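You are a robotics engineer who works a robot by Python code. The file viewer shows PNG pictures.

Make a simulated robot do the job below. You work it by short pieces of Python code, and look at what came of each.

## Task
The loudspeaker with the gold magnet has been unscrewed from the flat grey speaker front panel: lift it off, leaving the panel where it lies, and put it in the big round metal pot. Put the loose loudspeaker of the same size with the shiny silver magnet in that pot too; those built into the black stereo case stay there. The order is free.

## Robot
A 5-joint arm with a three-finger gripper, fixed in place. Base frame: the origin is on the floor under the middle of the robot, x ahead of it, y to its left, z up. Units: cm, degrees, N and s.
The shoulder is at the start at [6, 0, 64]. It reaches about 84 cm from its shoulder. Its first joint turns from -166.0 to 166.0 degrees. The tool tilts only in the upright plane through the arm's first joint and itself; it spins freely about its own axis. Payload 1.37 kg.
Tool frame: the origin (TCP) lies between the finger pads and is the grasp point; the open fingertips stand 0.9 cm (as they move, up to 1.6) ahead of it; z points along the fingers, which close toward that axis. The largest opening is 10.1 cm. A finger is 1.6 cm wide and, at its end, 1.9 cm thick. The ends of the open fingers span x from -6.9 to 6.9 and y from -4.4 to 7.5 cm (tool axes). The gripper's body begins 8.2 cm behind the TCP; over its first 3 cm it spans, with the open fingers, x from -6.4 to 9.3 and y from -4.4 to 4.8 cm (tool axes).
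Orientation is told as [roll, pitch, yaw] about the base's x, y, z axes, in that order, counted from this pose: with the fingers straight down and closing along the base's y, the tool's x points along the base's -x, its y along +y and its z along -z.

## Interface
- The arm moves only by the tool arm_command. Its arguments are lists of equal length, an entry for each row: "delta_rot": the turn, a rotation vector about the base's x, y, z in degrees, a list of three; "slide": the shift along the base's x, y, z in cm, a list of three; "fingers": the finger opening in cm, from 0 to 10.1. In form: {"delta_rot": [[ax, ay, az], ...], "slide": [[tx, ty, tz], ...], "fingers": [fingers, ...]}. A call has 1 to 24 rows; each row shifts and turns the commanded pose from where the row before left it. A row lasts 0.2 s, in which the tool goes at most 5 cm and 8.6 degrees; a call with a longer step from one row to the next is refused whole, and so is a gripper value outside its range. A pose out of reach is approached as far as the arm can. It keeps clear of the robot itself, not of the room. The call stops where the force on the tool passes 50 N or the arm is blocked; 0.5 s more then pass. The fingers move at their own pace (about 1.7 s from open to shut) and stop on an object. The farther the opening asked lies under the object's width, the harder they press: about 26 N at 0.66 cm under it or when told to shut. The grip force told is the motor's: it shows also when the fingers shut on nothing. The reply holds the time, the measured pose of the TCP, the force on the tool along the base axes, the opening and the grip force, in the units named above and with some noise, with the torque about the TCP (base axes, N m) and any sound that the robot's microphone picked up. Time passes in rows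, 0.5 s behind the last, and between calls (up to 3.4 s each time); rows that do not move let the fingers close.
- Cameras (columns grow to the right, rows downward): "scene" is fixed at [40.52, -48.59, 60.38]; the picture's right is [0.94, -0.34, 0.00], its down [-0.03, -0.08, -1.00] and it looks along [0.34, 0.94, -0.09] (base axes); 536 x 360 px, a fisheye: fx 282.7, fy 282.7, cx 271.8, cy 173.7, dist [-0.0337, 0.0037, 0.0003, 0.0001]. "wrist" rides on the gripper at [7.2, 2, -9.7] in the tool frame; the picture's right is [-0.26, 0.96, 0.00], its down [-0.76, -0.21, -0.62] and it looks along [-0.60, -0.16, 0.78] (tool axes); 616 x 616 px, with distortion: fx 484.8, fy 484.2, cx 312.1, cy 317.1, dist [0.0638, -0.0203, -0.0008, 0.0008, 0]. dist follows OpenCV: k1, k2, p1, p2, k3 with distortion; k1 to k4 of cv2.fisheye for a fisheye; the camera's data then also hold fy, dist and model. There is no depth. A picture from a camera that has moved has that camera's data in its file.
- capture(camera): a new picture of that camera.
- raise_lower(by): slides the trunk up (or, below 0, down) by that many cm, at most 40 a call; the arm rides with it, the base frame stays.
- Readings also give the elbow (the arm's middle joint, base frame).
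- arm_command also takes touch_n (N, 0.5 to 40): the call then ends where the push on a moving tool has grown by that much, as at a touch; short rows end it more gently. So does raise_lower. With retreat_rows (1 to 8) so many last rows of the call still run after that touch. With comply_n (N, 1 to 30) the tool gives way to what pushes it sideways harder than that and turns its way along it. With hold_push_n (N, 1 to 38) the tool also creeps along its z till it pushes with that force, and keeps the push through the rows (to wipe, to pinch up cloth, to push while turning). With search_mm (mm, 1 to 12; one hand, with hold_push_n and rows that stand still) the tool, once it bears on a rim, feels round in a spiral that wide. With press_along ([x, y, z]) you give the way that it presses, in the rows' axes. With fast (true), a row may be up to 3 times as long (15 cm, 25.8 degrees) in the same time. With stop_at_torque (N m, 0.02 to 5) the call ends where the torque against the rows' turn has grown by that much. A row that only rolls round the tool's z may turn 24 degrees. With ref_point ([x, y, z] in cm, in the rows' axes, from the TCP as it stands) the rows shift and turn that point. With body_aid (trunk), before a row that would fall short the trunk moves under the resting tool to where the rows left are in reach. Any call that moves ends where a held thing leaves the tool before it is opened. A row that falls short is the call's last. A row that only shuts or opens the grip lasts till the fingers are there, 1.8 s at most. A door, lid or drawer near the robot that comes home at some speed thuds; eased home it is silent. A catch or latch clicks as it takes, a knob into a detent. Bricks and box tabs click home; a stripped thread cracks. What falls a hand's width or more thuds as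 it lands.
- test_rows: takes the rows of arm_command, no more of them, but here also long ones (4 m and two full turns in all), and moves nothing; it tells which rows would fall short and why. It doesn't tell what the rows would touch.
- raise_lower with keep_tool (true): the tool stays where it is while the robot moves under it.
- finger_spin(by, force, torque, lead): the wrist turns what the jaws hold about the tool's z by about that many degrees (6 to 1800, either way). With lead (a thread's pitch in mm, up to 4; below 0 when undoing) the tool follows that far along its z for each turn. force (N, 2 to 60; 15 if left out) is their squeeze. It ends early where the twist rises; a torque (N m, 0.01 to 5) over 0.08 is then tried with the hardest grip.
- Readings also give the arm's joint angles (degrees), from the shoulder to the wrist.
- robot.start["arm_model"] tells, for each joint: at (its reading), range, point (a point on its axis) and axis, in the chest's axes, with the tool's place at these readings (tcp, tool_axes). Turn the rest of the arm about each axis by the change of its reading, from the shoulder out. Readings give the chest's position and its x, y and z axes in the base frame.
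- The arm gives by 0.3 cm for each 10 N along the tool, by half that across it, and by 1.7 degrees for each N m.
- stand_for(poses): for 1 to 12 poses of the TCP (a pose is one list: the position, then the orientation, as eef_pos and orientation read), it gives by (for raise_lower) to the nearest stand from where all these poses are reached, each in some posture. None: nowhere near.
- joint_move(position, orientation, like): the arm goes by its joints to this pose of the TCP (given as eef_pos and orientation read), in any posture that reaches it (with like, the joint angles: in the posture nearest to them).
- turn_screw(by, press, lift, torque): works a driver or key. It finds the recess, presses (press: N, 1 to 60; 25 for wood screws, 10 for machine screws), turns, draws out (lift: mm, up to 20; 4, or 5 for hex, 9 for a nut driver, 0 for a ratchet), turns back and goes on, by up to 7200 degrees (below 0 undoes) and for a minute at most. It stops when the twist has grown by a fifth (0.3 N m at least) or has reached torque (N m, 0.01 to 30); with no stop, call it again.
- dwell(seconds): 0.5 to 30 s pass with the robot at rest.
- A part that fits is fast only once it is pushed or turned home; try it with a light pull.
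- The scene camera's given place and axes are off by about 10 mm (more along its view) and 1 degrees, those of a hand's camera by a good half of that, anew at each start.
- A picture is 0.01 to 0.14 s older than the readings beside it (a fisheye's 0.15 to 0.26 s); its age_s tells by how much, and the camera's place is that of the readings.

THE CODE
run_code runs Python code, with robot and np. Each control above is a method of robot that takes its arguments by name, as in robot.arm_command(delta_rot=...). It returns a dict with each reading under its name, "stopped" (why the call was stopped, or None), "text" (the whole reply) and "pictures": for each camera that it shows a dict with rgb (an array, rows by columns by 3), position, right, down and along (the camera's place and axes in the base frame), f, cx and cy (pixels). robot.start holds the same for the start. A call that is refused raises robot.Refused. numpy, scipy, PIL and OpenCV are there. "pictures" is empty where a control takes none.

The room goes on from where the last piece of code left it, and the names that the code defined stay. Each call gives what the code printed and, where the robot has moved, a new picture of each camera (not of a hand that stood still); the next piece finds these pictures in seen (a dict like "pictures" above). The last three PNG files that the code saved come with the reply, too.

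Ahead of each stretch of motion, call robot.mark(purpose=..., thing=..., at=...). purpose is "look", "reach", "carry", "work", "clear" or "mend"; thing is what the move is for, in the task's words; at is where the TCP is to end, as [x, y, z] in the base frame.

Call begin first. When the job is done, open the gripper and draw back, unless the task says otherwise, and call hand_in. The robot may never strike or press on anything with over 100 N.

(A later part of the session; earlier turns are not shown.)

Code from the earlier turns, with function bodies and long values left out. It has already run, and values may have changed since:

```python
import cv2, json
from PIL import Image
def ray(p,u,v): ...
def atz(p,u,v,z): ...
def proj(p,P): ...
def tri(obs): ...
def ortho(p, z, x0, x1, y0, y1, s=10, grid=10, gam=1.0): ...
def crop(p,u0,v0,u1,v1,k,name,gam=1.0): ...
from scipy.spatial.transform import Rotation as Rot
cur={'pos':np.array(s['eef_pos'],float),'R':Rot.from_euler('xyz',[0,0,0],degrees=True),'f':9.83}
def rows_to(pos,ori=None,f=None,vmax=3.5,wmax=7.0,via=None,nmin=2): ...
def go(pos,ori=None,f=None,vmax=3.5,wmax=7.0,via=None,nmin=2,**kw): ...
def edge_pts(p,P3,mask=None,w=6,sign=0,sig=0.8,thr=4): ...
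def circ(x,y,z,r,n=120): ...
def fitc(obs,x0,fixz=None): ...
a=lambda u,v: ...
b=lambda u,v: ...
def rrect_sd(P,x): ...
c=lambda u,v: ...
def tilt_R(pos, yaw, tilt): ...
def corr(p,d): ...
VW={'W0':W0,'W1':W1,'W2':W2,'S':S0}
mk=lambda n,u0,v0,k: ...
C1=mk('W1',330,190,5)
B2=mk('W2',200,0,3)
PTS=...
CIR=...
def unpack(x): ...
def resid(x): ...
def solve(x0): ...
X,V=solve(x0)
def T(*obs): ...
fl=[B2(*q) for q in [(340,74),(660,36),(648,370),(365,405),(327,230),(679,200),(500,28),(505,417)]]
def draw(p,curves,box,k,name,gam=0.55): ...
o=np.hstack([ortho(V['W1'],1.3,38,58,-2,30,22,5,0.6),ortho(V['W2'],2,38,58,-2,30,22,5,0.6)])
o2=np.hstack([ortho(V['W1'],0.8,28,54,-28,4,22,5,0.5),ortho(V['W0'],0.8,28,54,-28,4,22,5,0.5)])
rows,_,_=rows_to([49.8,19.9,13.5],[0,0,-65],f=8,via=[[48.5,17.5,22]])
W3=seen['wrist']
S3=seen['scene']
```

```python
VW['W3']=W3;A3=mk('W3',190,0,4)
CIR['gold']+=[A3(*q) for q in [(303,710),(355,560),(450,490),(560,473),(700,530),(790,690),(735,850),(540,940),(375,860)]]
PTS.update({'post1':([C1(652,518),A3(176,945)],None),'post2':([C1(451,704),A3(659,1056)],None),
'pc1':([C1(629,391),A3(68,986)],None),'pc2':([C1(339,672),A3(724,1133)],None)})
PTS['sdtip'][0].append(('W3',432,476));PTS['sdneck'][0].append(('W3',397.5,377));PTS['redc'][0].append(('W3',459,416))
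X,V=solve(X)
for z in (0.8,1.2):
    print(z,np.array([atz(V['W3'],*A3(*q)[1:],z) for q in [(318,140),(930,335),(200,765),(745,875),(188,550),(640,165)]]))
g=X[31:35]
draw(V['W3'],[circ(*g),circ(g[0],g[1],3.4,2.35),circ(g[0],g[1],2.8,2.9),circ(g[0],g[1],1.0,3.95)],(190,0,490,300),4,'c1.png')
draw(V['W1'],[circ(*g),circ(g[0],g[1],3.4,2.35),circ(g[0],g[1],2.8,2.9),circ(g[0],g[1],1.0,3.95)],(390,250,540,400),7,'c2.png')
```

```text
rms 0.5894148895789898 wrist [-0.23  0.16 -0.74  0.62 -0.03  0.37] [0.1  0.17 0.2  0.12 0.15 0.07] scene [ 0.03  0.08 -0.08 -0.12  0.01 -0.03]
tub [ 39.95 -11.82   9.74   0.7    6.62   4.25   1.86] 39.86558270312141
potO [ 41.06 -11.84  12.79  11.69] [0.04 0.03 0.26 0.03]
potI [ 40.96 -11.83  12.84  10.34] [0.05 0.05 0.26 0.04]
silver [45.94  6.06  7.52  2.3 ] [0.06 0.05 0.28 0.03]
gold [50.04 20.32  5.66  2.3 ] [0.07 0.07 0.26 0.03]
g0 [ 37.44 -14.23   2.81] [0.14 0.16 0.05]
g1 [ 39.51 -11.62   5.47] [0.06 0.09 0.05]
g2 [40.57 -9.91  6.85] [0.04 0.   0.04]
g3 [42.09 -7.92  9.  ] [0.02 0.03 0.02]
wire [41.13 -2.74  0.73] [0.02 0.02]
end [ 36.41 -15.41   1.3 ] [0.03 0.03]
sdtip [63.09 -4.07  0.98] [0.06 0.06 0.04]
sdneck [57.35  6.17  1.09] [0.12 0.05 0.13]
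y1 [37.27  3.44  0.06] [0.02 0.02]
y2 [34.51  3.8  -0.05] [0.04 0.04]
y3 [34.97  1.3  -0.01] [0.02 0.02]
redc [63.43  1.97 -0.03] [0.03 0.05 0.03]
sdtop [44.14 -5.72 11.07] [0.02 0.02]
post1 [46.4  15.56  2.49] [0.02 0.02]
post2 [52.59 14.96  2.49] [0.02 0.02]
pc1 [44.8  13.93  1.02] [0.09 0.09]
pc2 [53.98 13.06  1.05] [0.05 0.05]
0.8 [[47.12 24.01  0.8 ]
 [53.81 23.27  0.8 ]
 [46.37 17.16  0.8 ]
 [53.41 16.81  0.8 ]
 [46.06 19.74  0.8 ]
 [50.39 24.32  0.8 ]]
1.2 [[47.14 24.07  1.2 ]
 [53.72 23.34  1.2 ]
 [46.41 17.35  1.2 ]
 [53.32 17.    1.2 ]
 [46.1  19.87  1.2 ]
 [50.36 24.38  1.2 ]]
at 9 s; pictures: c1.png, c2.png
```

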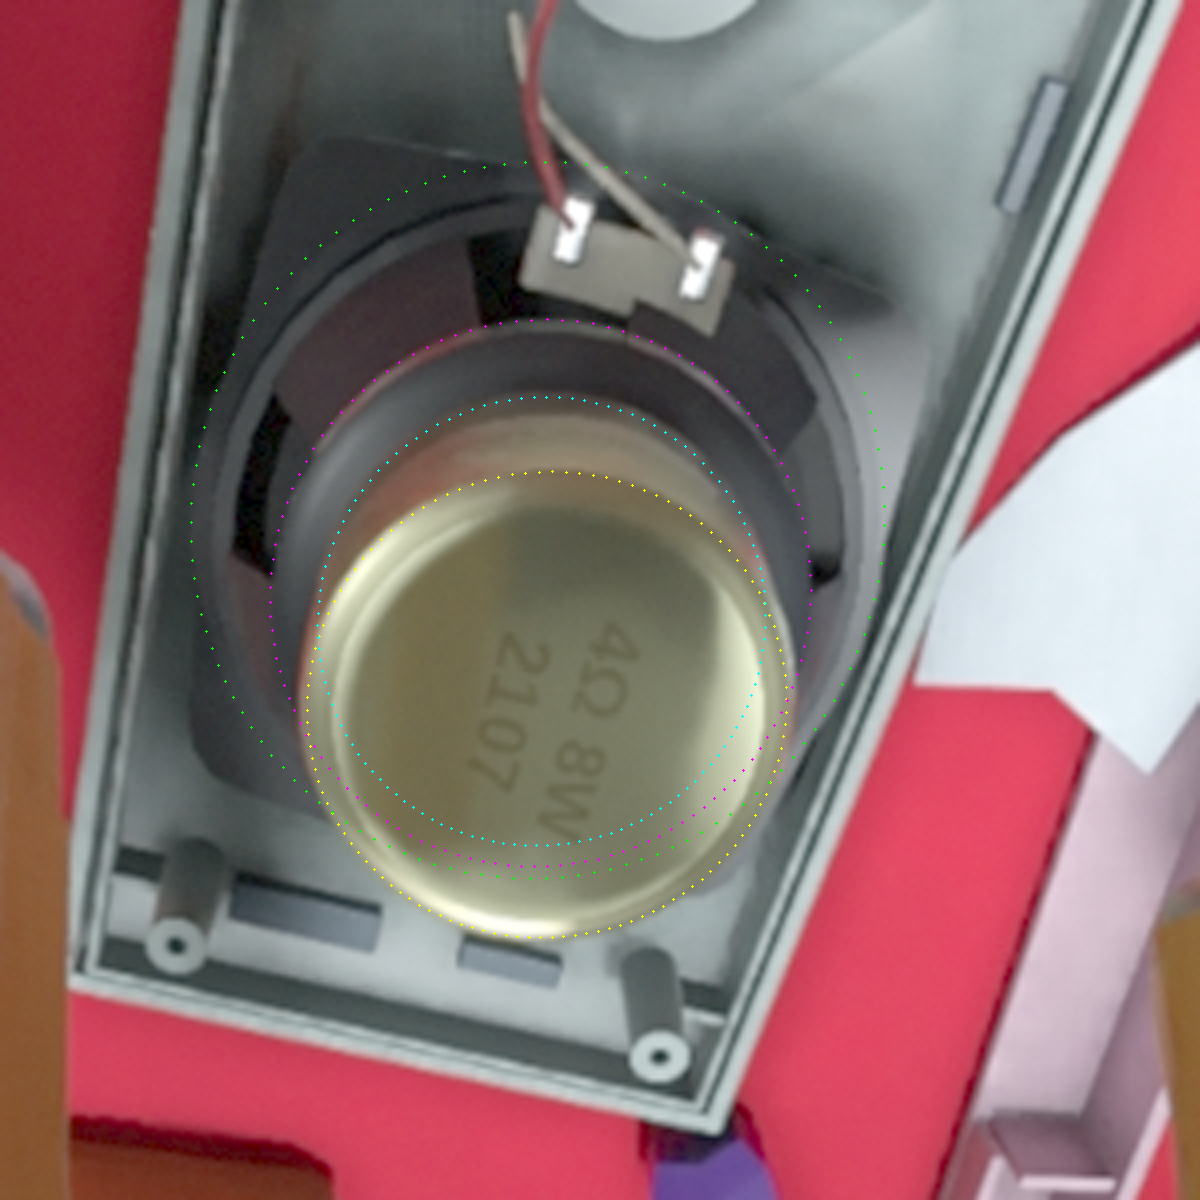

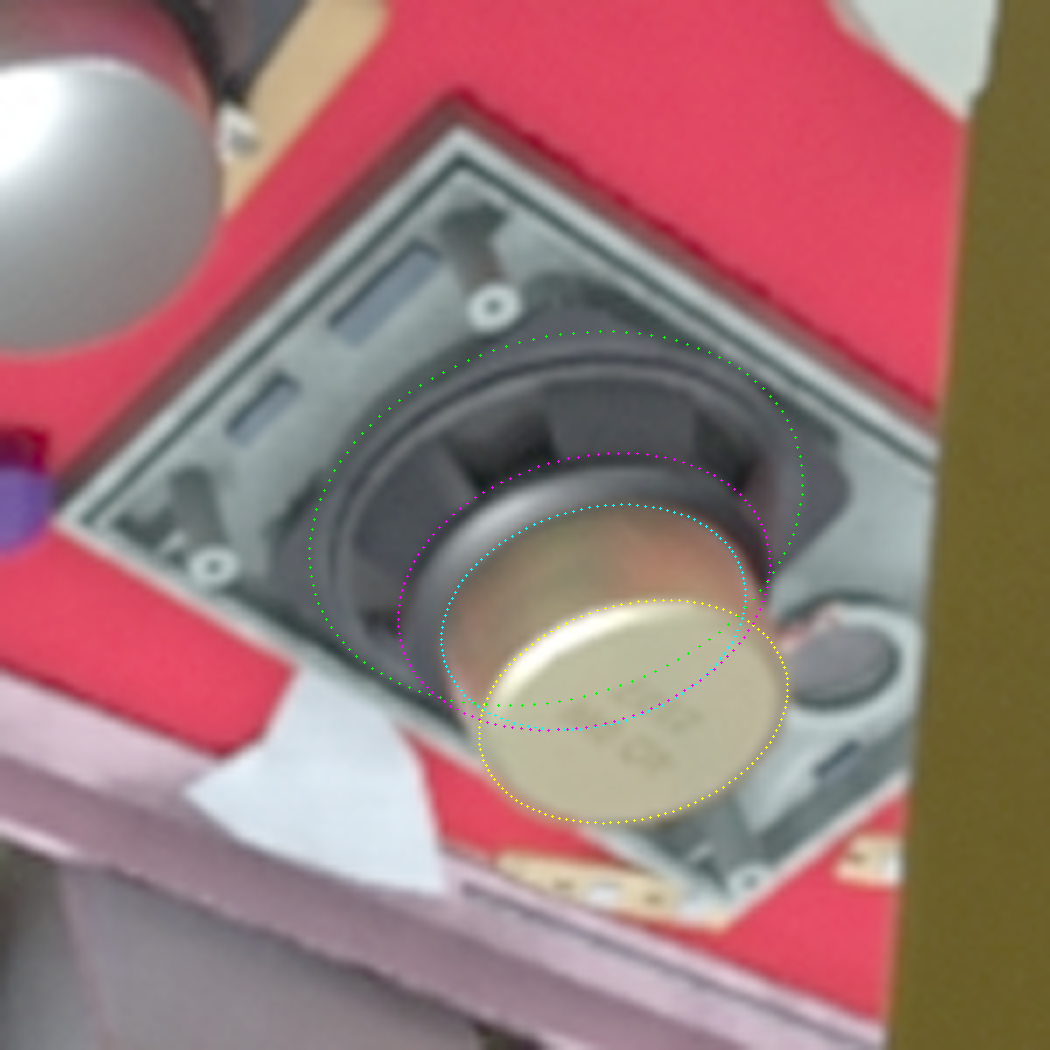

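```python
P=[49.97,20.33,5.0]
rows,_,_=rows_to(P,[0,0,-65],f=6.8);print(robot.test_rows(**rows)['text'])
robot.mark(purpose='reach',thing='loudspeaker with the gold magnet',at=P)
r=go(P,[0,0,-65],f=6.8,vmax=1.6)
if not r['stopped'] and np.linalg.norm(np.array(r['eef_pos'])-P)<0.45 and np.linalg.norm(r['ft_force'])<4:
    r=robot.arm_command(delta_rot=[[0,0,0]],slide=[[0,0,0]],fingers=[3.7]);cur['f']=3.7;print(r['text'])
```

```text
every row is in reach
clock: 10.6
eef_pos: [50.01, 20.3, 4.87]
orientation: [-0.3, -0.2, -65.0]
ft_force: [-0.6, 0.0, -0.9]
torque: [0.01, 0.0, 0.01]
width: 6.63
finger_force: 2.9
joint angles: [-24.9, 115.5, 0.0, 24.4, 0.0, 40.2, 89.8]
elbow: [31.99, 12.23, 46.39]
joints allow a turn about the tool's z of: [80.0, -260.0]
trunk travel left (down, up): [-3.9, 55.1]
chest position: [0.11, 0.02, 63.92]
chest axes: [[1.0, 0.0, -0.0002], [0.0, 1.0, -0.0013], [0.0002, 0.0013, 1.0]]
clock: 11.7
eef_pos: [50.16, 20.51, 5.01]
orientation: [-0.2, -0.2, -65.0]
ft_force: [0.0, -1.2, 4.3]
mean force: [0.18, -0.29, 1.42]
torque: [0.08, -0.02, 0.03]
width: 4.11
finger_force: 18.4
joint angles: [-24.8, 115.8, 0.0, 23.5, 0.0, 40.9, 89.8]
elbow: [32.41, 12.31, 46.54]
joints allow a turn about the tool's z of: [80.0, -260.0]
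trunk travel left (down, up): [-3.9, 55.1]
chest position: [0.1, 0.02, 63.93]
chest axes: [[1.0, 0.0, 0.0], [0.0, 1.0, -0.0012], [0.0, 0.0012, 1.0]]
at 12 s; pictures: scene, wrist
```

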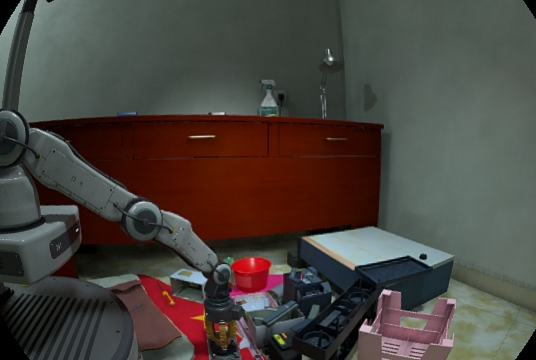

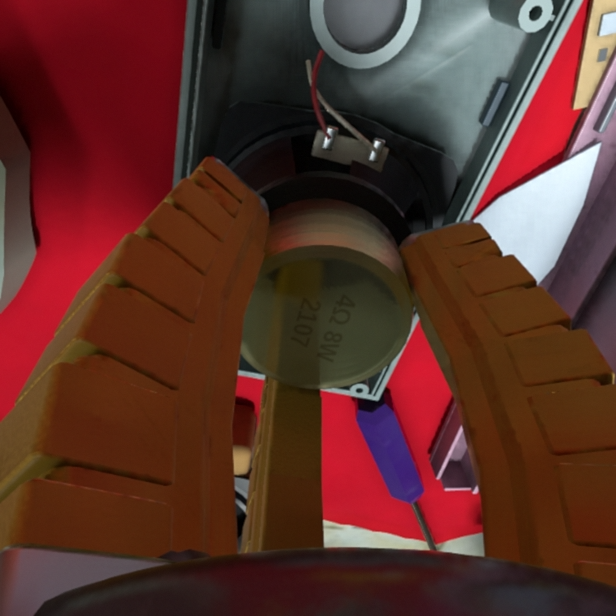

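```python
W4=seen['wrist']
robot.mark(purpose='carry',thing='loudspeaker with the gold magnet',at=[49.97,20.33,12])
r=go([49.97,20.33,12],f=3.2,vmax=1.6)
```

```text
clock: 13.4
eef_pos: [50.17, 20.31, 11.77]
orientation: [-0.3, -0.2, -65.0]
ft_force: [0.3, -1.0, -1.7]
torque: [-0.03, 0.04, 0.01]
width: 3.93
finger_force: 24.1
joint angles: [-24.7, 96.2, 0.0, 55.8, 0.0, 28.1, 89.7]
elbow: [36.22, 13.78, 57.06]
joints allow a turn about the tool's z of: [80.0, -260.0]
trunk travel left (down, up): [-3.9, 55.1]
chest position: [0.13, 0.03, 63.92]
chest axes: [[1.0, 0.0, -0.0004], [0.0, 1.0, -0.0014], [0.0004, 0.0014, 1.0]]
at 13 s; pictures: scene, wrist
```

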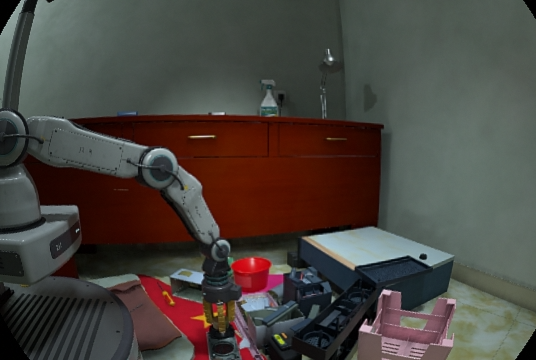

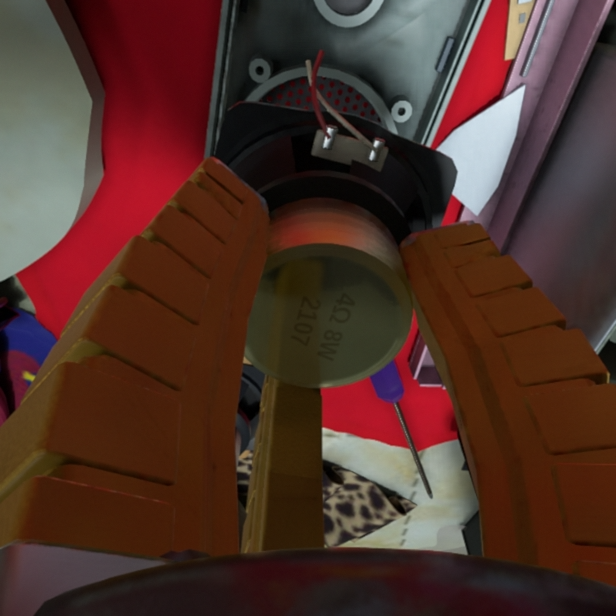

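```python
W5=seen['wrist'];r5=r
T0m=np.diag([-1.,1,-1])
def toolR(R): return R.as_matrix()@T0m
def tool_cam(p,rr):
    M=toolR(Rot.from_euler('xyz',rr['orientation'],degrees=True));q=dict(p)
    q['position']=np.array([7.2,2,-9.7])
    for k in('right','down','along'): q[k]=M.T@p[k]
    return corr(q,X[:6])
TC=tool_cam(W5,r5)
for q in [(233,104),(455,159),(345,113)]: print(atz(TC,*q,4.0))
print(fitc([(TC,[(325,243),(385,262),(413,315),(385,365),(320,388),(262,370),(243,335),(270,262)])],[0,0,-0.7,2.3],-0.7))
def flange2d(ang):
    pts=[circ(0,0,0,3.95,48)[:,:2]]+[circ(4.35*np.cos(a),4.35*np.sin(a),0,0.5,16)[:,:2] for a in np.radians(45+90*np.arange(4)+ang)]
    pts=np.vstack(pts);from scipy.spatial import ConvexHull
    h=pts[ConvexHull(pts).vertices];h=np.vstack([h,h[:1]]);L=np.r_[0,np.cumsum(np.linalg.norm(np.diff(h,axis=0),axis=1))]
    u=np.linspace(0,L[-1],200);return np.stack([np.interp(u,L,h[:,0]),np.interp(u,L,h[:,1])],1)
def speaker_pts(ang,zf=4.0):
    F=flange2d(ang)
    P=[np.c_[F,np.full(len(F),zf)],circ(0,0,zf+0.35,3.9,80),circ(0,0,zf-0.6,3.55,60),circ(0,0,zf-1.2,3.25,60),circ(0,0,zf-1.8,2.9,60)]+[circ(0,0,zf-h,2.35,40) for h in (2.4,3.2,4,4.7)]
    return np.vstack(P)
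def hand_pts(ro=4.3):
    P=[]
    for a in np.radians([90,210,330]):
        e=np.array([np.cos(a),np.sin(a),0]);t=np.array([-np.sin(a),np.cos(a),0])
        for z in np.linspace(-8.2,1.5,25):
            rr=np.interp(z,[-8.2,1.5],[4.4,ro])
            for w in(-.8,.8): P.append(e*rr+t*w+[0,0,z])
    P=[np.array(P)]+[circ(0,0,z,4.4,40) for z in(-8.2,-10,-13)]
    P.append(np.array([[-6.4,y,z] for y in(-1.5,2.5) for z in(-10,-13)]))
    P.append(np.array([[x,y,z] for x,z in((6,-10),(7.8,-8.4),(9.3,-10.5)) for y in(0.5,3.7)]))
    return np.vstack(P)
PC=np.array([41.0,-11.83]);TBc=X[12:14].copy();tA=np.radians(39.9)
nv=np.array([np.sin(tA),-np.cos(tA)]);tv=np.array([np.cos(tA),np.sin(tA)])
def pot_clear(P):
    rr=np.linalg.norm(P[:,:2]-PC,axis=1);z=P[:,2]
    Rw=np.interp(z,[0.3,0.5,1.0,2.0,3,12.8],[7.5,8.3,9.0,9.5,9.6,10.1])
    d=Rw-rr;up=z-12.85
    return np.where(up>0,np.where(d>0,np.hypot(d,up),up),d)
def tub_pen(P):
    q=P[:,:2]-TBc;n=q@nv;t=q@tv;z=P[:,2]
    hw=np.interp(z,[0.4,9.2,9.3,9.8],[3.25,3.9,4.25,4.25])
    m=(z<9.8)&(np.abs(t)<6.6)
    if not m.any(): return -9,None
    pen=np.where(m,hw-n,-9);i=pen.argmax();return pen[i],(round(t[i],1),round(z[i],1),i)
def pose_for(n,t,z,yaw,tilt,zf=4.0):
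    c=np.r_[PC+n*nv+t*tv,z];R=tilt_R(c,yaw,tilt);return c-toolR(R)[:,2]*zf,R
SP=speaker_pts(30.7);HP=hand_pts();ALL=np.vstack([SP,HP])
draw(TC,[SP[:200]],(150,30,520,400),3,'c1.png')
for yaw in(-20,-10):
  for tilt in(40,30,20,10,0):
    out=[]
    for z in(13,12.5,12,11.5,11,10,9,8,6,3):
        for n in np.arange(9,3,-0.05):
            p,R=pose_for(n,0,z,yaw,tilt);Wd=ALL@toolR(R).T+p
            if pot_clear(Wd).min()>0.3:break
        out.append('z%.1f n%.1f p%.1f'%(z,n,tub_pen(Wd)[0]))
    print(yaw,tilt,' | '.join(out))
```

```text
[ 4.68 -1.15  4.  ]
[1.46 4.63 4.  ]
[3.62 1.79 4.  ]
(array([ 0.11,  0.13, -0.7 ,  2.27]), np.float64(0.053071055254075405))
-20 40 z13.0 n7.0 p-9.0 | z12.5 n6.5 p-0.1 | z12.0 n6.0 p0.8 | z11.5 n5.9 p0.9 | z11.0 n5.9 p0.9 | z10.0 n5.8 p1.4 | z9.0 n5.8 p2.1 | z8.0 n3.0 p5.8 | z6.0 n3.0 p7.1 | z3.0 n3.0 p16.2
-20 30 z13.0 n6.9 p-9.0 | z12.5 n6.2 p-9.0 | z12.0 n5.8 p0.9 | z11.5 n5.8 p1.3 | z11.0 n5.8 p1.3 | z10.0 n5.7 p1.3 | z9.0 n5.7 p1.5 | z8.0 n5.6 p2.1 | z6.0 n5.5 p3.3 | z3.0 n3.0 p7.4
-20 20 z13.0 n6.7 p-9.0 | z12.5 n5.8 p-9.0 | z12.0 n5.7 p-9.0 | z11.5 n5.7 p-9.0 | z11.0 n5.7 p1.6 | z10.0 n5.6 p1.5 | z9.0 n5.6 p1.3 | z8.0 n5.5 p1.6 | z6.0 n5.4 p2.4 | z3.0 n5.2 p3.6
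-20 10 z13.0 n6.1 p-9.0 | z12.5 n5.7 p-9.0 | z12.0 n5.7 p-9.0 | z11.5 n5.6 p-9.0 | z11.0 n5.6 p-9.0 | z10.0 n5.6 p1.9 | z9.0 n5.5 p1.5 | z8.0 n5.5 p1.5 | z6.0 n5.3 p1.7 | z3.0 n5.2 p2.3
-20 0 z13.0 n5.7 p-9.0 | z12.5 n5.6 p-9.0 | z12.0 n5.6 p-9.0 | z11.5 n5.6 p-9.0 | z11.0 n5.5 p-9.0 | z10.0 n5.4 p2.0 | z9.0 n5.3 p1.8 | z8.0 n5.3 p1.8 | z6.0 n5.2 p1.7 | z3.0 n5.0 p1.7
-10 40 z13.0 n7.1 p-9.0 | z12.5 n6.7 p-0.3 | z12.0 n6.2 p0.6 | z11.5 n5.8 p1.2 | z11.0 n5.8 p1.3 | z10.0 n5.7 p1.3 | z9.0 n5.6 p1.7 | z8.0 n3.0 p5.4 | z6.0 n3.0 p7.0 | z3.0 n3.0 p15.7
-10 30 z13.0 n6.9 p-9.0 | z12.5 n6.5 p-9.0 | z12.0 n5.7 p0.9 | z11.5 n5.6 p1.5 | z11.0 n5.6 p1.7 | z10.0 n5.5 p1.5 | z9.0 n5.5 p1.5 | z8.0 n5.4 p2.6 | z6.0 n5.3 p3.8 | z3.0 n3.0 p13.3
-10 20 z13.0 n6.7 p-9.0 | z12.5 n5.9 p-9.0 | z12.0 n5.5 p-9.0 | z11.5 n5.4 p-9.0 | z11.0 n5.4 p1.9 | z10.0 n5.4 p1.9 | z9.0 n5.3 p1.7 | z8.0 n5.3 p2.3 | z6.0 n5.2 p3.0 | z3.0 n5.0 p4.2
-10 10 z13.0 n6.1 p-9.0 | z12.5 n5.4 p-9.0 | z12.0 n5.4 p-9.0 | z11.5 n5.3 p-9.0 | z11.0 n5.3 p-9.0 | z10.0 n5.3 p2.3 | z9.0 n5.2 p1.9 | z8.0 n5.2 p1.9 | z6.0 n5.1 p2.5 | z3.0 n4.9 p3.1
-10 0 z13.0 n5.4 p-9.0 | z12.5 n5.4 p-9.0 | z12.0 n5.3 p-9.0 | z11.5 n5.3 p-9.0 | z11.0 n5.3 p-9.0 | z10.0 n5.2 p2.2 | z9.0 n5.2 p2.0 | z8.0 n5.1 p2.0 | z6.0 n5.0 p2.0 | z3.0 n4.8 p2.1
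at 13 s; pictures: c1.png
```

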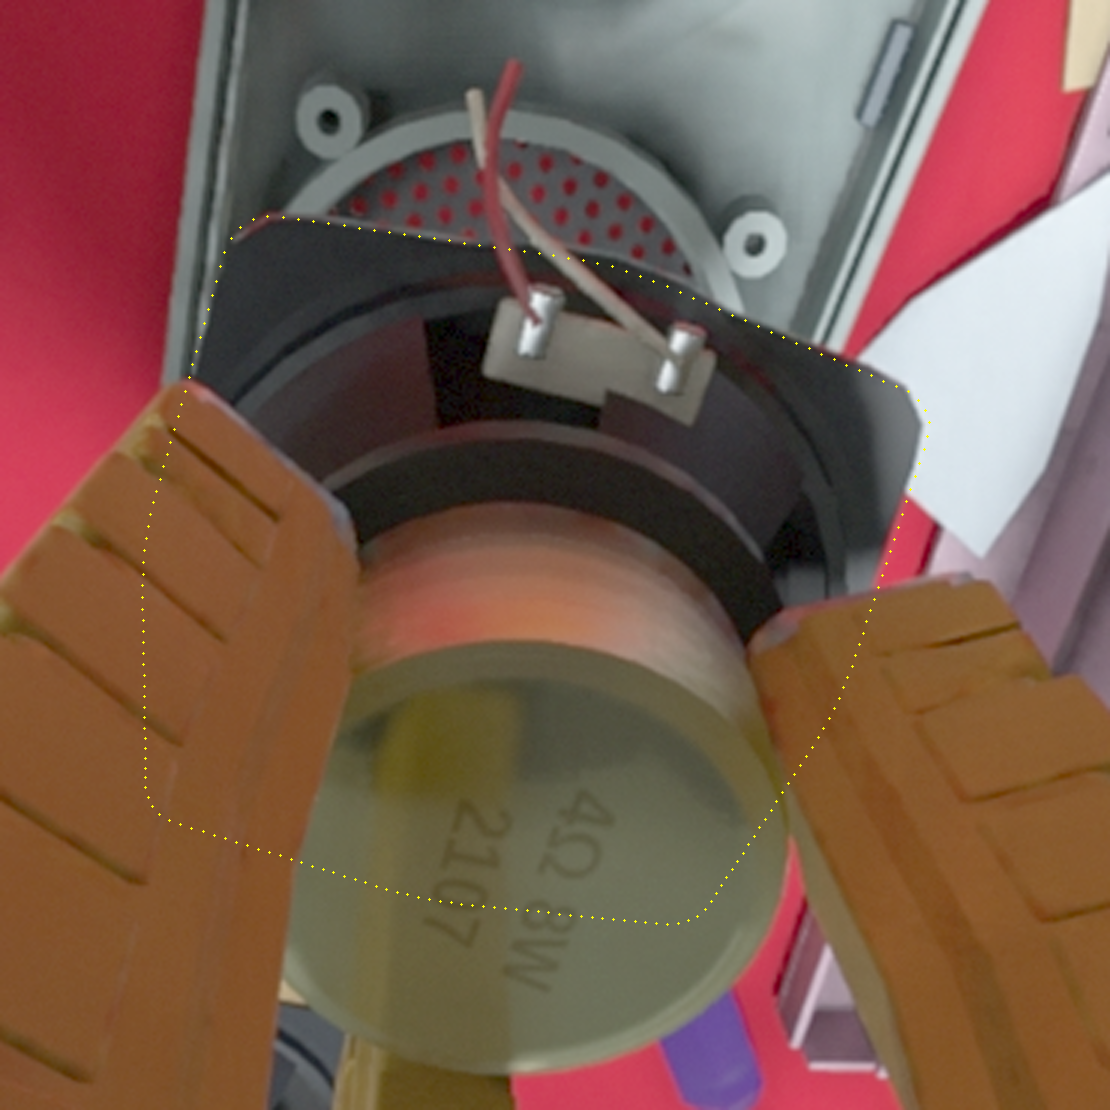

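```python
def nmax(t,z,yaw,tilt,m=0.3,A=None):
    A=ALL if A is None else A
    lo,hi=2.0,9.0
    for _ in range(9):
        n=(lo+hi)/2;p,R=pose_for(n,t,z,yaw,tilt)
        if pot_clear(A@toolR(R).T+p).min()>m: lo=n
        else: hi=n
    return lo
for t in(-1.5,0,1.5):
 for yaw in(-40,-30,-22):
  for tilt in(55,48,42):
    out=[]
    for z in(13,12.5,12,11.5,11,10.5):
        n=nmax(t,z,yaw,tilt);p,R=pose_for(n,t,z,yaw,tilt);Wd=ALL@toolR(R).T+p
        out.append('z%.1f n%.1f p%.1f'%(z,n,tub_pen(Wd)[0]))
    print(t,yaw,tilt,' | '.join(out))
```

```text
-1.5 -40 55 z13.0 n5.8 p0.4 | z12.5 n5.7 p0.5 | z12.0 n2.1 p4.2 | z11.5 n2.0 p5.8 | z11.0 n2.0 p6.7 | z10.5 n2.0 p7.3
-1.5 -40 48 z13.0 n5.8 p0.8 | z12.5 n5.7 p0.8 | z12.0 n5.7 p0.8 | z11.5 n5.7 p0.9 | z11.0 n5.7 p2.4 | z10.5 n5.6 p3.0
-1.5 -40 42 z13.0 n5.8 p1.1 | z12.5 n5.7 p1.2 | z12.0 n5.7 p1.1 | z11.5 n5.7 p1.0 | z11.0 n5.6 p1.1 | z10.5 n5.6 p2.5
-1.5 -30 55 z13.0 n6.2 p-0.1 | z12.5 n5.7 p0.5 | z12.0 n2.0 p4.3 | z11.5 n2.0 p5.4 | z11.0 n2.0 p6.0 | z10.5 n2.0 p6.9
-1.5 -30 48 z13.0 n6.2 p0.1 | z12.5 n5.6 p0.9 | z12.0 n5.5 p1.0 | z11.5 n5.5 p1.2 | z11.0 n5.4 p2.2 | z10.5 n2.0 p6.1
-1.5 -30 42 z13.0 n6.2 p0.3 | z12.5 n5.5 p1.1 | z12.0 n5.4 p1.3 | z11.5 n5.4 p1.3 | z11.0 n5.4 p1.4 | z10.5 n5.3 p2.1
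-1.5 -22 55 z13.0 n6.5 p-0.6 | z12.5 n3.1 p3.2 | z12.0 n2.0 p4.3 | z11.5 n2.0 p5.1 | z11.0 n2.0 p5.7 | z10.5 n2.0 p6.2
-1.5 -22 48 z13.0 n6.5 p-0.4 | z12.5 n5.9 p0.5 | z12.0 n5.5 p1.0 | z11.5 n5.4 p1.2 | z11.0 n5.3 p1.6 | z10.5 n2.0 p5.5
-1.5 -22 42 z13.0 n6.5 p-9.0 | z12.5 n5.8 p0.7 | z12.0 n5.3 p1.4 | z11.5 n5.3 p1.4 | z11.0 n5.3 p1.5 | z10.5 n5.2 p1.9
0 -40 55 z13.0 n6.7 p-0.4 | z12.5 n6.6 p-0.4 | z12.0 n6.1 p0.2 | z11.5 n2.0 p5.8 | z11.0 n2.0 p6.7 | z10.5 n2.0 p7.3
0 -40 48 z13.0 n6.7 p-0.1 | z12.5 n6.6 p-0.0 | z12.0 n6.6 p-0.0 | z11.5 n6.6 p0.1 | z11.0 n6.5 p1.5 | z10.5 n6.5 p2.0
0 -40 42 z13.0 n6.7 p0.2 | z12.5 n6.6 p0.3 | z12.0 n6.6 p0.3 | z11.5 n6.4 p0.3 | z11.0 n6.4 p0.4 | z10.5 n6.4 p1.7
0 -30 55 z13.0 n6.9 p-0.8 | z12.5 n6.4 p-0.2 | z12.0 n2.0 p4.4 | z11.5 n2.0 p5.4 | z11.0 n2.0 p6.0 | z10.5 n2.0 p6.9
0 -30 48 z13.0 n6.9 p-0.6 | z12.5 n6.4 p0.1 | z12.0 n6.3 p0.2 | z11.5 n6.3 p0.3 | z11.0 n6.3 p1.4 | z10.5 n6.2 p1.7
0 -30 42 z13.0 n6.9 p-0.4 | z12.5 n6.3 p0.3 | z12.0 n6.3 p0.5 | z11.5 n6.2 p0.5 | z11.0 n6.2 p0.6 | z10.5 n6.2 p1.5
0 -22 55 z13.0 n7.2 p-1.2 | z12.5 n6.0 p0.2 | z12.0 n2.0 p4.4 | z11.5 n2.0 p5.0 | z11.0 n2.0 p5.6 | z10.5 n2.0 p6.2
0 -22 48 z13.0 n7.1 p-1.1 | z12.5 n6.6 p-0.2 | z12.0 n6.2 p0.4 | z11.5 n6.1 p0.5 | z11.0 n6.1 p0.9 | z10.5 n6.1 p1.4
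0 -22 42 z13.0 n7.1 p-9.0 | z12.5 n6.5 p0.0 | z12.0 n6.1 p0.7 | z11.5 n6.0 p0.7 | z11.0 n6.0 p0.8 | z10.5 n6.0 p1.1
1.5 -40 55 z13.0 n7.2 p-0.9 | z12.5 n7.2 p-0.9 | z12.0 n7.1 p-0.7 | z11.5 n2.0 p5.8 | z11.0 n2.0 p6.7 | z10.5 n2.0 p7.2
1.5 -40 48 z13.0 n7.2 p-0.6 | z12.5 n7.1 p-0.5 | z12.0 n6.9 p-0.3 | z11.5 n6.7 p-0.1 | z11.0 n6.6 p1.4 | z10.5 n6.6 p2.0
1.5 -40 42 z13.0 n7.2 p-0.3 | z12.5 n7.0 p-0.1 | z12.0 n6.8 p0.1 | z11.5 n6.5 p0.3 | z11.0 n6.4 p0.4 | z10.5 n6.4 p1.7
1.5 -30 55 z13.0 n7.3 p-1.2 | z12.5 n6.9 p-0.7 | z12.0 n2.0 p4.4 | z11.5 n2.0 p5.4 | z11.0 n2.0 p6.2 | z10.5 n2.0 p6.8
1.5 -30 48 z13.0 n7.3 p-0.9 | z12.5 n6.8 p-0.4 | z12.0 n6.8 p-0.2 | z11.5 n6.7 p-0.1 | z11.0 n6.6 p1.0 | z10.5 n6.6 p1.5
1.5 -30 42 z13.0 n7.3 p-0.7 | z12.5 n6.8 p-0.1 | z12.0 n6.7 p0.0 | z11.5 n6.5 p0.2 | z11.0 n6.4 p0.4 | z10.5 n6.4 p1.3
1.5 -22 55 z13.0 n7.5 p-1.5 | z12.5 n7.1 p-0.8 | z12.0 n2.0 p4.4 | z11.5 n2.0 p5.0 | z11.0 n2.0 p5.6 | z10.5 n2.0 p6.2
1.5 -22 48 z13.0 n7.4 p-1.3 | z12.5 n7.0 p-0.5 | z12.0 n6.6 p-0.0 | z11.5 n6.6 p0.1 | z11.0 n6.5 p0.4 | z10.5 n6.5 p1.0
1.5 -22 42 z13.0 n7.4 p-9.0 | z12.5 n6.8 p-0.3 | z12.0 n6.5 p0.3 | z11.5 n6.5 p0.3 | z11.0 n6.4 p0.4 | z10.5 n6.4 p0.7
at 13 s; pictures: none, as the robot has not moved
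```

```python
draw(V['S']|{'rgb':seen['scene']['rgb']},[circ(0,0,24,28.5,300),circ(0,0,27,26,300),circ(0,0,20,28.5,300)],(0,180,200,360),6,'c1.png')
KEY=np.array([[7.2,1.5,14.5,-30,45],[7.15,1.5,13.0,-30,45],[6.75,1.5,12.5,-30,45],[6.6,1.4,11.7,-30,44],[6.2,0.9,10.4,-28,34],[5.7,0.5,8.8,-25,22],[5.35,0.1,6.8,-22,10],[5.1,0,4.4,-20,0],[4.9,0,2.7,-20,0],[3.9,-0.2,1.7,-20,0]])
def dense(K,k): 
    u=np.linspace(0,len(K)-1,(len(K)-1)*k+1);return np.stack([np.interp(u,np.arange(len(K)),K[:,i]) for i in range(K.shape[1])],1)
for k in dense(KEY,2):
    p,R=pose_for(*k);Wd=ALL@toolR(R).T+p
    print(k,p,'pot %.2f'%pot_clear(Wd).min(),'tub %.2f'%tub_pen(Wd)[0],np.array(tub_pen(Wd)[1]),'wrist',p-23.5*toolR(R)[:,2])
def rows_poses(poses,f):
    p0,R0=cur['pos'],cur['R'];dr=[];sl=[]
    for p,R in poses:
        dr.append((R*R0.inv()).as_rotvec(degrees=True).tolist());sl.append((np.array(p)-p0).tolist());p0,R0=np.array(p),R
    return dict(delta_rot=dr,slide=sl,fingers=[float(x) for x in np.broadcast_to(f,len(dr))])
def path(pos,via,yt0,yt1,n,t0=0.0,t1=1.0):
    pts=np.array([cur['pos']]+list(via)+[pos],float)
    for _ in range(3):
        q=[pts[0]]
        for a_,b_ in zip(pts[:-1],pts[1:]): q+=[0.75*a_+0.25*b_,0.25*a_+0.75*b_]
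        pts=np.array(q+[pts[-1]])
    L=np.r_[0,np.cumsum(np.linalg.norm(np.diff(pts,axis=0),axis=1))]
    t=(np.arange(n)+.5)/n; w=np.minimum(1,np.minimum(t,1-t)/0.25+0.1); u=np.cumsum(w)/w.sum()
    P=np.stack([np.interp(u*L[-1],L,pts[:,i]) for i in range(3)],1)
    ut=np.clip((u-t0)/(t1-t0),0,1)
    return [(p,tilt_R(p,yt0[0]+(yt1[0]-yt0[0])*a_,yt0[1]+(yt1[1]-yt0[1])*b_)) for p,a_,b_ in zip(P,u,ut)]
pH,RH=pose_for(*KEY[0])
carry=path(pH,[[50,19,22],[47,-6,23],pH+[0.3,0.5,4]],(-65,0),(-30,45),16,0.25)
rows=rows_poses(carry,3.2);print(np.linalg.norm(rows['delta_rot'],axis=1).max(),np.linalg.norm(rows['slide'],axis=1).max(),[round(pot_clear(ALL@toolR(R).T+p).min(),1) for p,R in carry])
print(robot.test_rows(**rows_poses(carry+[pose_for(*k) for k in KEY[1:9]],3.2))['text'])
```

```text
[  7.2   1.5  14.5 -30.   45. ] [ 44.15 -15.34  17.33] pot 1.41 tub -9.00 None wrist [28.73 -9.13 33.95]
[  7.18   1.5   13.75 -30.    45.  ] [ 44.13 -15.32  16.58] pot 0.95 tub -9.00 None wrist [28.71 -9.12 33.2 ]
[  7.15   1.5   13.   -30.    45.  ] [ 44.11 -15.3   15.83] pot 0.37 tub -0.69 [  0.8   9.8 153. ] wrist [28.69 -9.1  32.45]
[  6.95   1.5   12.75 -30.    45.  ] [ 43.98 -15.15  15.58] pot 0.32 tub -0.43 [  1.5   9.8 158. ] wrist [28.55 -8.99 32.2 ]
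[  6.75   1.5   12.5  -30.    45.  ] [ 43.85 -15.    15.33] pot 0.37 tub -0.17 [  2.1   9.8 163. ] wrist [28.41 -8.88 31.95]
[  6.67   1.45  12.1  -30.    44.5 ] [ 43.79 -14.99  14.95] pot 0.38 tub -0.01 [  3.    9.8 170. ] wrist [28.48 -8.91 31.71]
[  6.6   1.4  11.7 -30.   44. ] [ 43.73 -14.97  14.58] pot 0.38 tub 0.10 [  3.3   9.6 173. ] wrist [28.55 -8.94 31.48]
[  6.4    1.15  11.05 -29.    39.  ] [ 43.65 -15.07  14.16] pot 0.25 tub 0.46 [  2.6   9.7 285. ] wrist [29.92 -9.57 32.42]
[  6.2   0.9  10.4 -28.   34. ] [ 43.59 -15.17  13.72] pot 0.23 tub 0.76 [  1.4   9.7 343. ] wrist [ 31.41 -10.25  33.2 ]
[  5.95   0.7    9.6  -26.5   28.  ] [ 43.61 -15.24  13.13] pot 0.14 tub 1.07 [  1.4   9.3 344. ] wrist [ 33.39 -11.09  33.88]
[  5.7   0.5   8.8 -25.   22. ] [ 43.65 -15.32  12.51] pot 0.20 tub 1.55 [ -2.1   9.5 769. ] wrist [ 35.5 -12.   34.3]
[  5.53   0.3    7.8  -23.5   16.  ] [ 43.75 -15.46  11.65] pot 0.24 tub 1.65 [ -2.4   9.4 767. ] wrist [ 37.76 -13.    34.23]
[  5.35   0.1    6.8  -22.    10.  ] [ 43.87 -15.61  10.74] pot 0.33 tub 1.70 [ -2.6   9.7 763. ] wrist [ 40.09 -14.05  33.88]
[  5.22   0.05   5.6  -21.     5.  ] [ 44.07 -15.67   9.58] pot 0.36 tub 1.65 [  0.9   5.3 173. ] wrist [ 42.17 -14.89  33.  ]
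[  5.1   0.    4.4 -20.    0. ] [ 44.27 -15.74   8.4 ] pot 0.36 tub 1.72 [  0.8   4.4 173. ] wrist [ 44.27 -15.74  31.9 ]
[  5.     0.     3.55 -20.     0.  ] [ 44.21 -15.67   7.55] pot 0.42 tub 1.75 [  0.8   3.6 173. ] wrist [ 44.21 -15.67  31.05]
[  4.9   0.    2.7 -20.    0. ] [ 44.14 -15.59   6.7 ] pot 0.48 tub 1.79 [  0.8   2.7 173. ] wrist [ 44.14 -15.59  30.2 ]
[  4.4  -0.1   2.2 -20.    0. ] [ 43.75 -15.27   6.2 ] pot 0.92 tub 2.25 [  0.7   2.2 173. ] wrist [ 43.75 -15.27  29.7 ]
[  3.9  -0.2   1.7 -20.    0. ] [ 43.35 -14.95   5.7 ] pot 1.17 tub 2.72 [  0.6   1.7 173. ] wrist [ 43.35 -14.95  29.2 ]
6.41163507193338 3.566723043362145 [np.float64(-27.6), np.float64(-27.3), np.float64(-26.6), np.float64(2.7), np.float64(4.1), np.float64(4.5), np.float64(4.6), np.float64(4.5), np.float64(4.4), np.float64(4.3), np.float64(4.4), np.float64(5.1), np.float64(5.4), np.float64(3.4), np.float64(2.0), np.float64(1.4)]
every row is in reach
at 13 s; pictures: scene, wrist, c1.png
```

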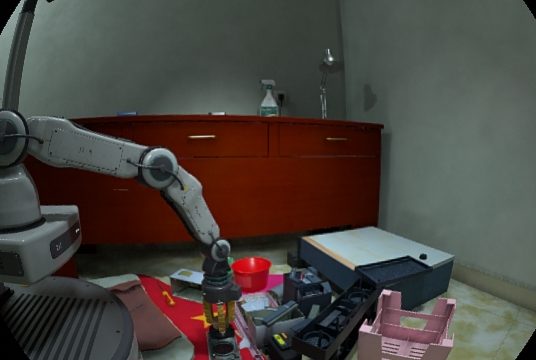

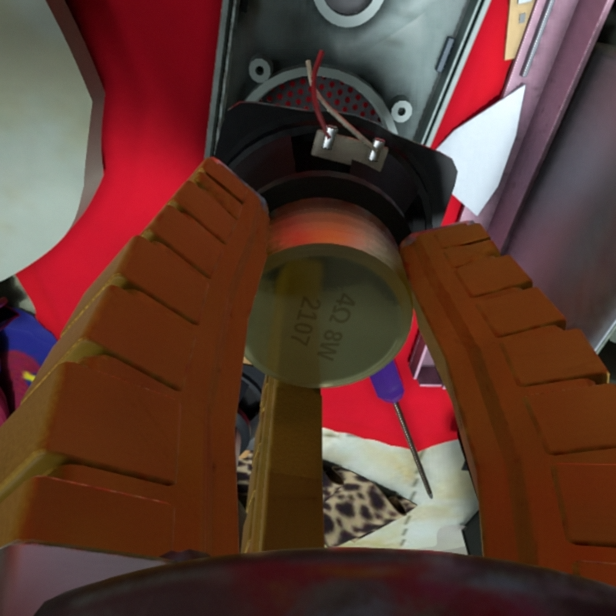

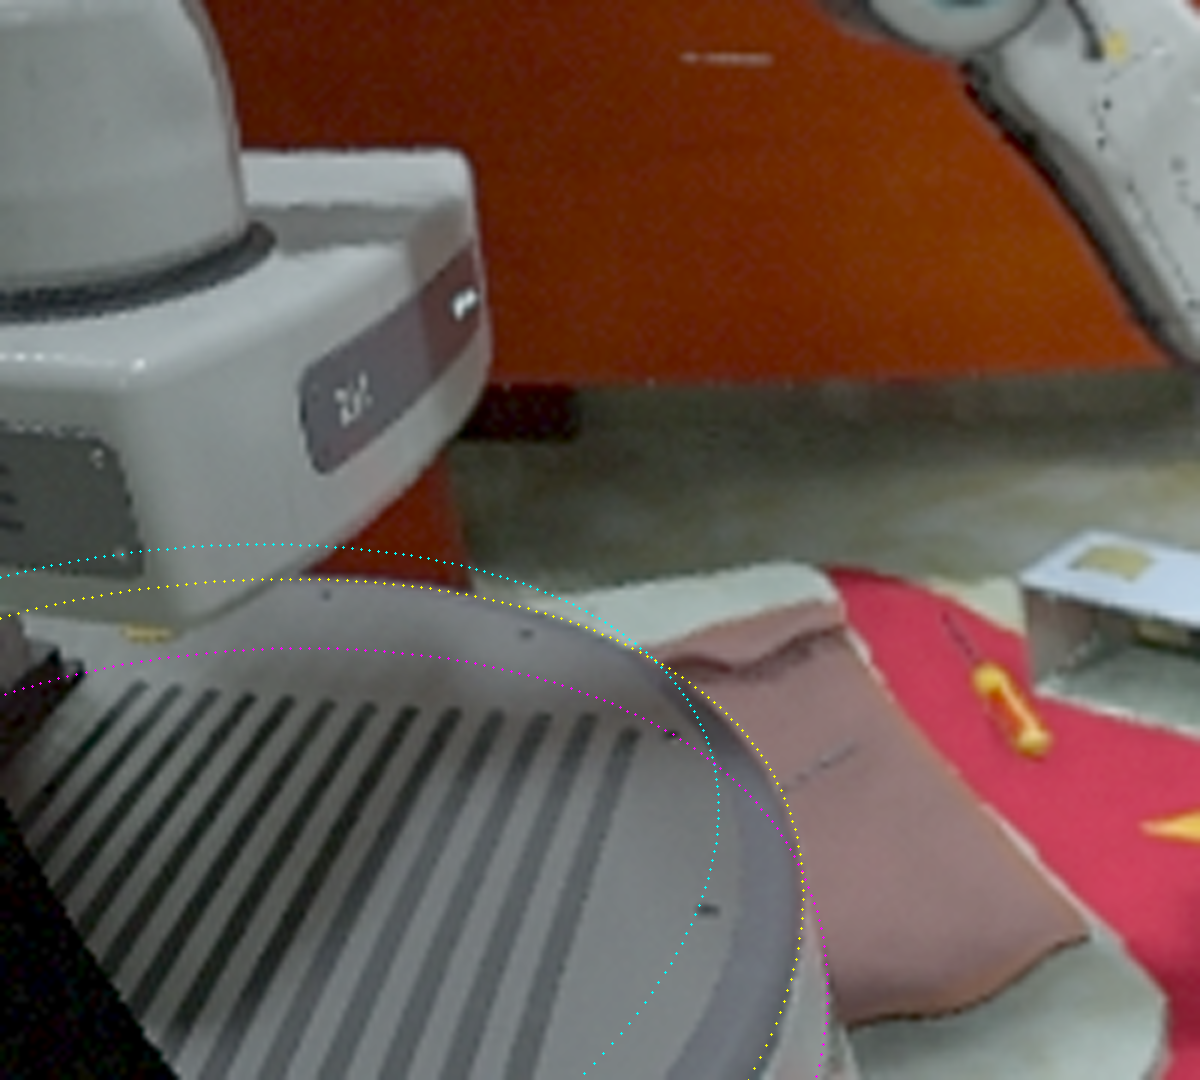

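```python
def run(poses,f,**kw):
    r=robot.arm_command(**rows_poses(poses,f),**kw)
    cur['f']=float(np.atleast_1d(f)[-1])
    if r['stopped']:
        cur['pos']=np.array(r['eef_pos'],float); cur['R']=Rot.from_euler('xyz',r['orientation'],degrees=True)
    else: cur['pos']=np.array(poses[-1][0],float);cur['R']=poses[-1][1]
    print(r['stopped']);print(r['text']);print('cmd',poses[-1][0],poses[-1][1].as_euler('xyz',degrees=True));return r
robot.mark(purpose='carry',thing='loudspeaker with the gold magnet',at=pH.tolist())
r=run(carry,3.2)
```

```text
None
clock: 17.0
eef_pos: [44.27, -15.17, 17.14]
orientation: [7.9, -44.3, -33.1]
ft_force: [0.1, -0.8, -1.4]
torque: [-0.03, 0.02, -0.01]
width: 3.87
finger_force: 28.4
joint angles: [21.7, 92.8, 0.0, 114.5, 0.0, -72.2, 8.0]
elbow: [37.11, -12.39, 58.89]
joints allow a turn about the tool's z of: [160.0, -180.0]
trunk travel left (down, up): [-3.9, 55.1]
chest position: [0.11, -0.05, 63.92]
chest axes: [[1.0, 0.0, -0.0001], [0.0, 1.0, -0.0002], [0.0001, 0.0002, 1.0]]
cmd [ 44.15 -15.34  17.33] [  8.   -44.43 -33.27]
at 17 s; pictures: scene, wrist
```

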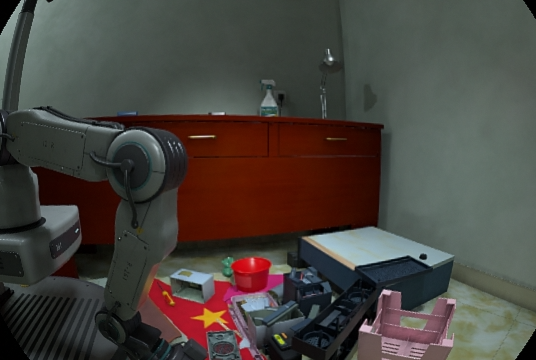

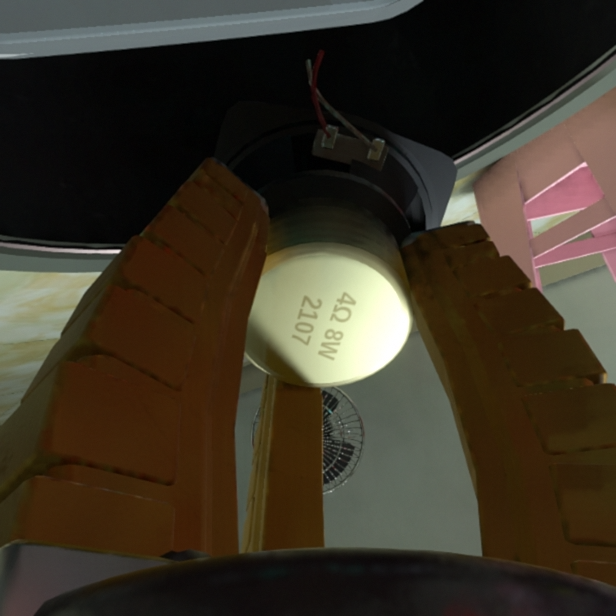

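```python
W6=seen['wrist']
def tub_curve(t,n=200,inset=0):
    out=[];a_,b_,rr=t[4]-t[6],t[5]-t[6],t[6]-inset
    for k,(sx,sy) in enumerate([(1,1),(-1,1),(-1,-1),(1,-1)]):
        for an in np.radians(np.linspace(90*k,90*k+90,12)): out.append([sx*a_+rr*np.cos(an),sy*b_+rr*np.sin(an)])
    h=np.array(out+out[:1]);L=np.r_[0,np.cumsum(np.linalg.norm(np.diff(h,axis=0),axis=1))];u=np.linspace(0,L[-1],n)
    q=np.stack([np.interp(u,L,h[:,0]),np.interp(u,L,h[:,1])],1);c_,s_=np.cos(t[3]),np.sin(t[3])
    return np.c_[q@np.array([[c_,s_],[-s_,c_]])+t[:2],np.full(n,t[2])]
draw(corr(W6,X[:6]),[tub_curve(X[12:19]),circ(*X[19:23],400),circ(*X[23:27],400)],(0,0,616,330),2,'c1.png',0.5)
```

```text
at 17 s; pictures: c1.png
```

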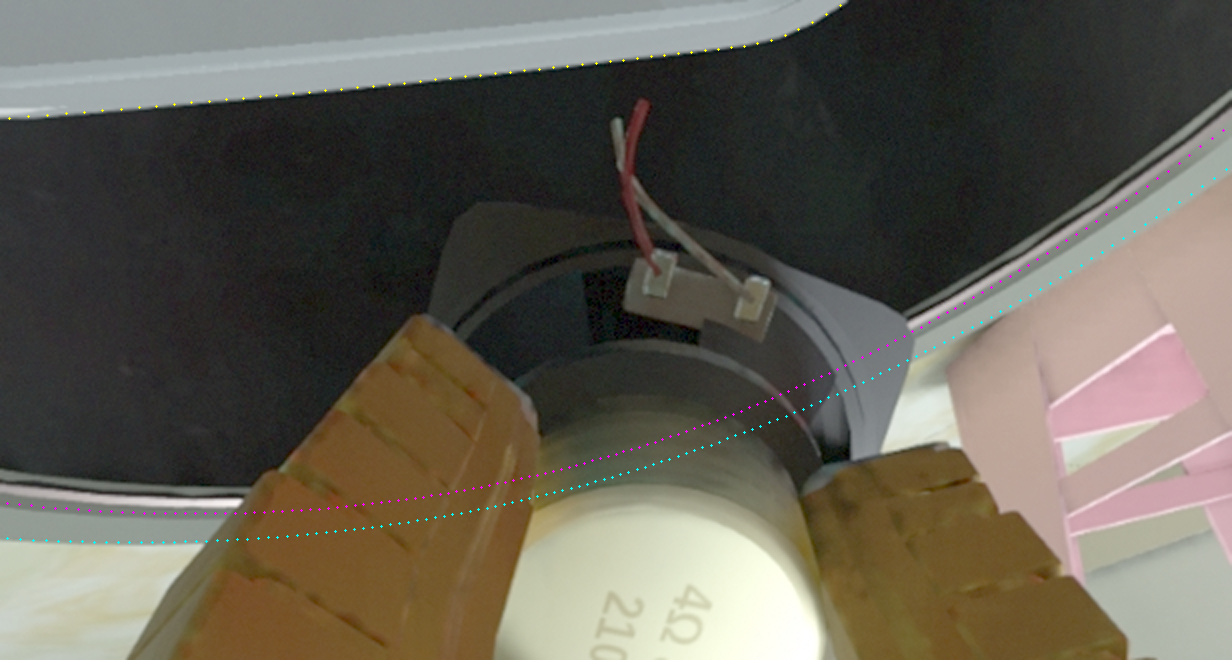

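```python
OFF=np.array([-0.08,-0.1,0.17])
KEY=np.array([[7.2,1.5,14.5,-30,45],[7.1,1.5,13.1,-30,45],[6.75,1.5,12.5,-30,45],[6.6,1.4,11.7,-30,44],[6.1,0.9,10.4,-28,34],[5.55,0.5,8.8,-25,21],[5.25,0.1,6.8,-22,9],[5.05,0,4.4,-20,0],[4.85,0,2.7,-20,0],[3.9,-0.2,1.7,-20,0]])
def kp(K,zf=4.0): return [(pose_for(*k,zf)[0]+OFF,pose_for(*k,zf)[1]) for k in K]
poses=kp(dense(KEY[:6],2)[1:])
robot.mark(purpose='carry',thing='loudspeaker with the gold magnet',at=poses[-1][0].tolist())
r=run(poses,3.2,touch_n=4)
```

```text
None
clock: 19.6
eef_pos: [43.71, -15.22, 12.58]
orientation: [1.1, -20.9, -25.1]
ft_force: [0.2, 0.3, -1.9]
torque: [-0.03, 0.04, 0.04]
width: 3.87
finger_force: 28.2
joint angles: [21.9, 89.0, 0.0, 101.9, 0.0, -31.8, 3.0]
elbow: [37.4, -12.5, 61.02]
joints allow a turn about the tool's z of: [170.0, -170.0]
trunk travel left (down, up): [-3.9, 55.1]
chest position: [0.11, -0.05, 63.92]
chest axes: [[1.0, 0.0, -0.0002], [0.0, 1.0, -0.0002], [0.0002, 0.0002, 1.0]]
cmd [ 43.54 -15.33  12.7 ] [  1.13 -20.97 -25.21]
at 20 s; pictures: scene, wrist
```

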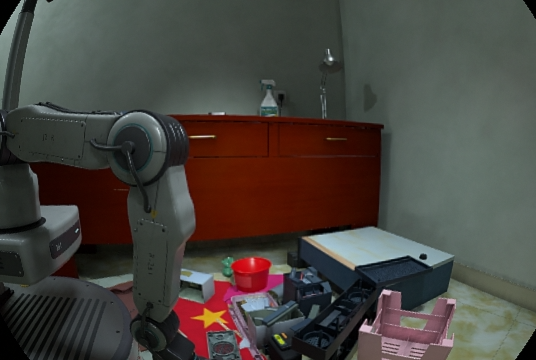

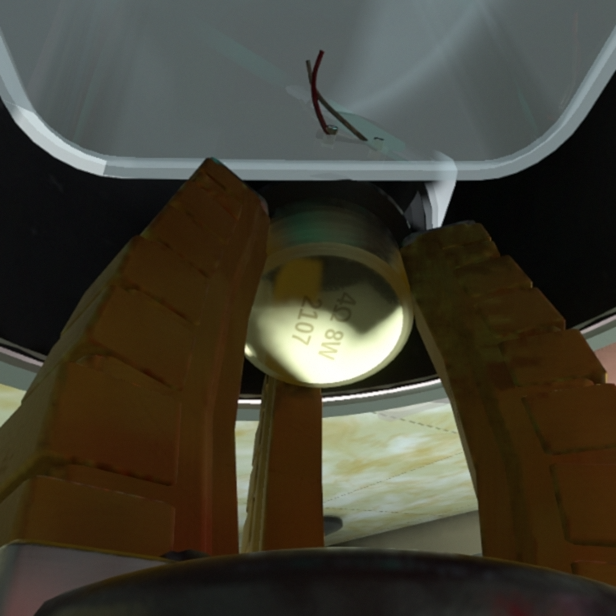

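```python
W7=seen['wrist']
draw(corr(W7,X[:6]),[tub_curve(X[12:19]),circ(*X[19:23],400),circ(*X[23:27],400)],(0,0,616,440),2,'c1.png',0.6)
crop(W7,180,30,500,270,4,'c2.png',0.7)
```

```text
at 20 s; pictures: c1.png, c2.png
```

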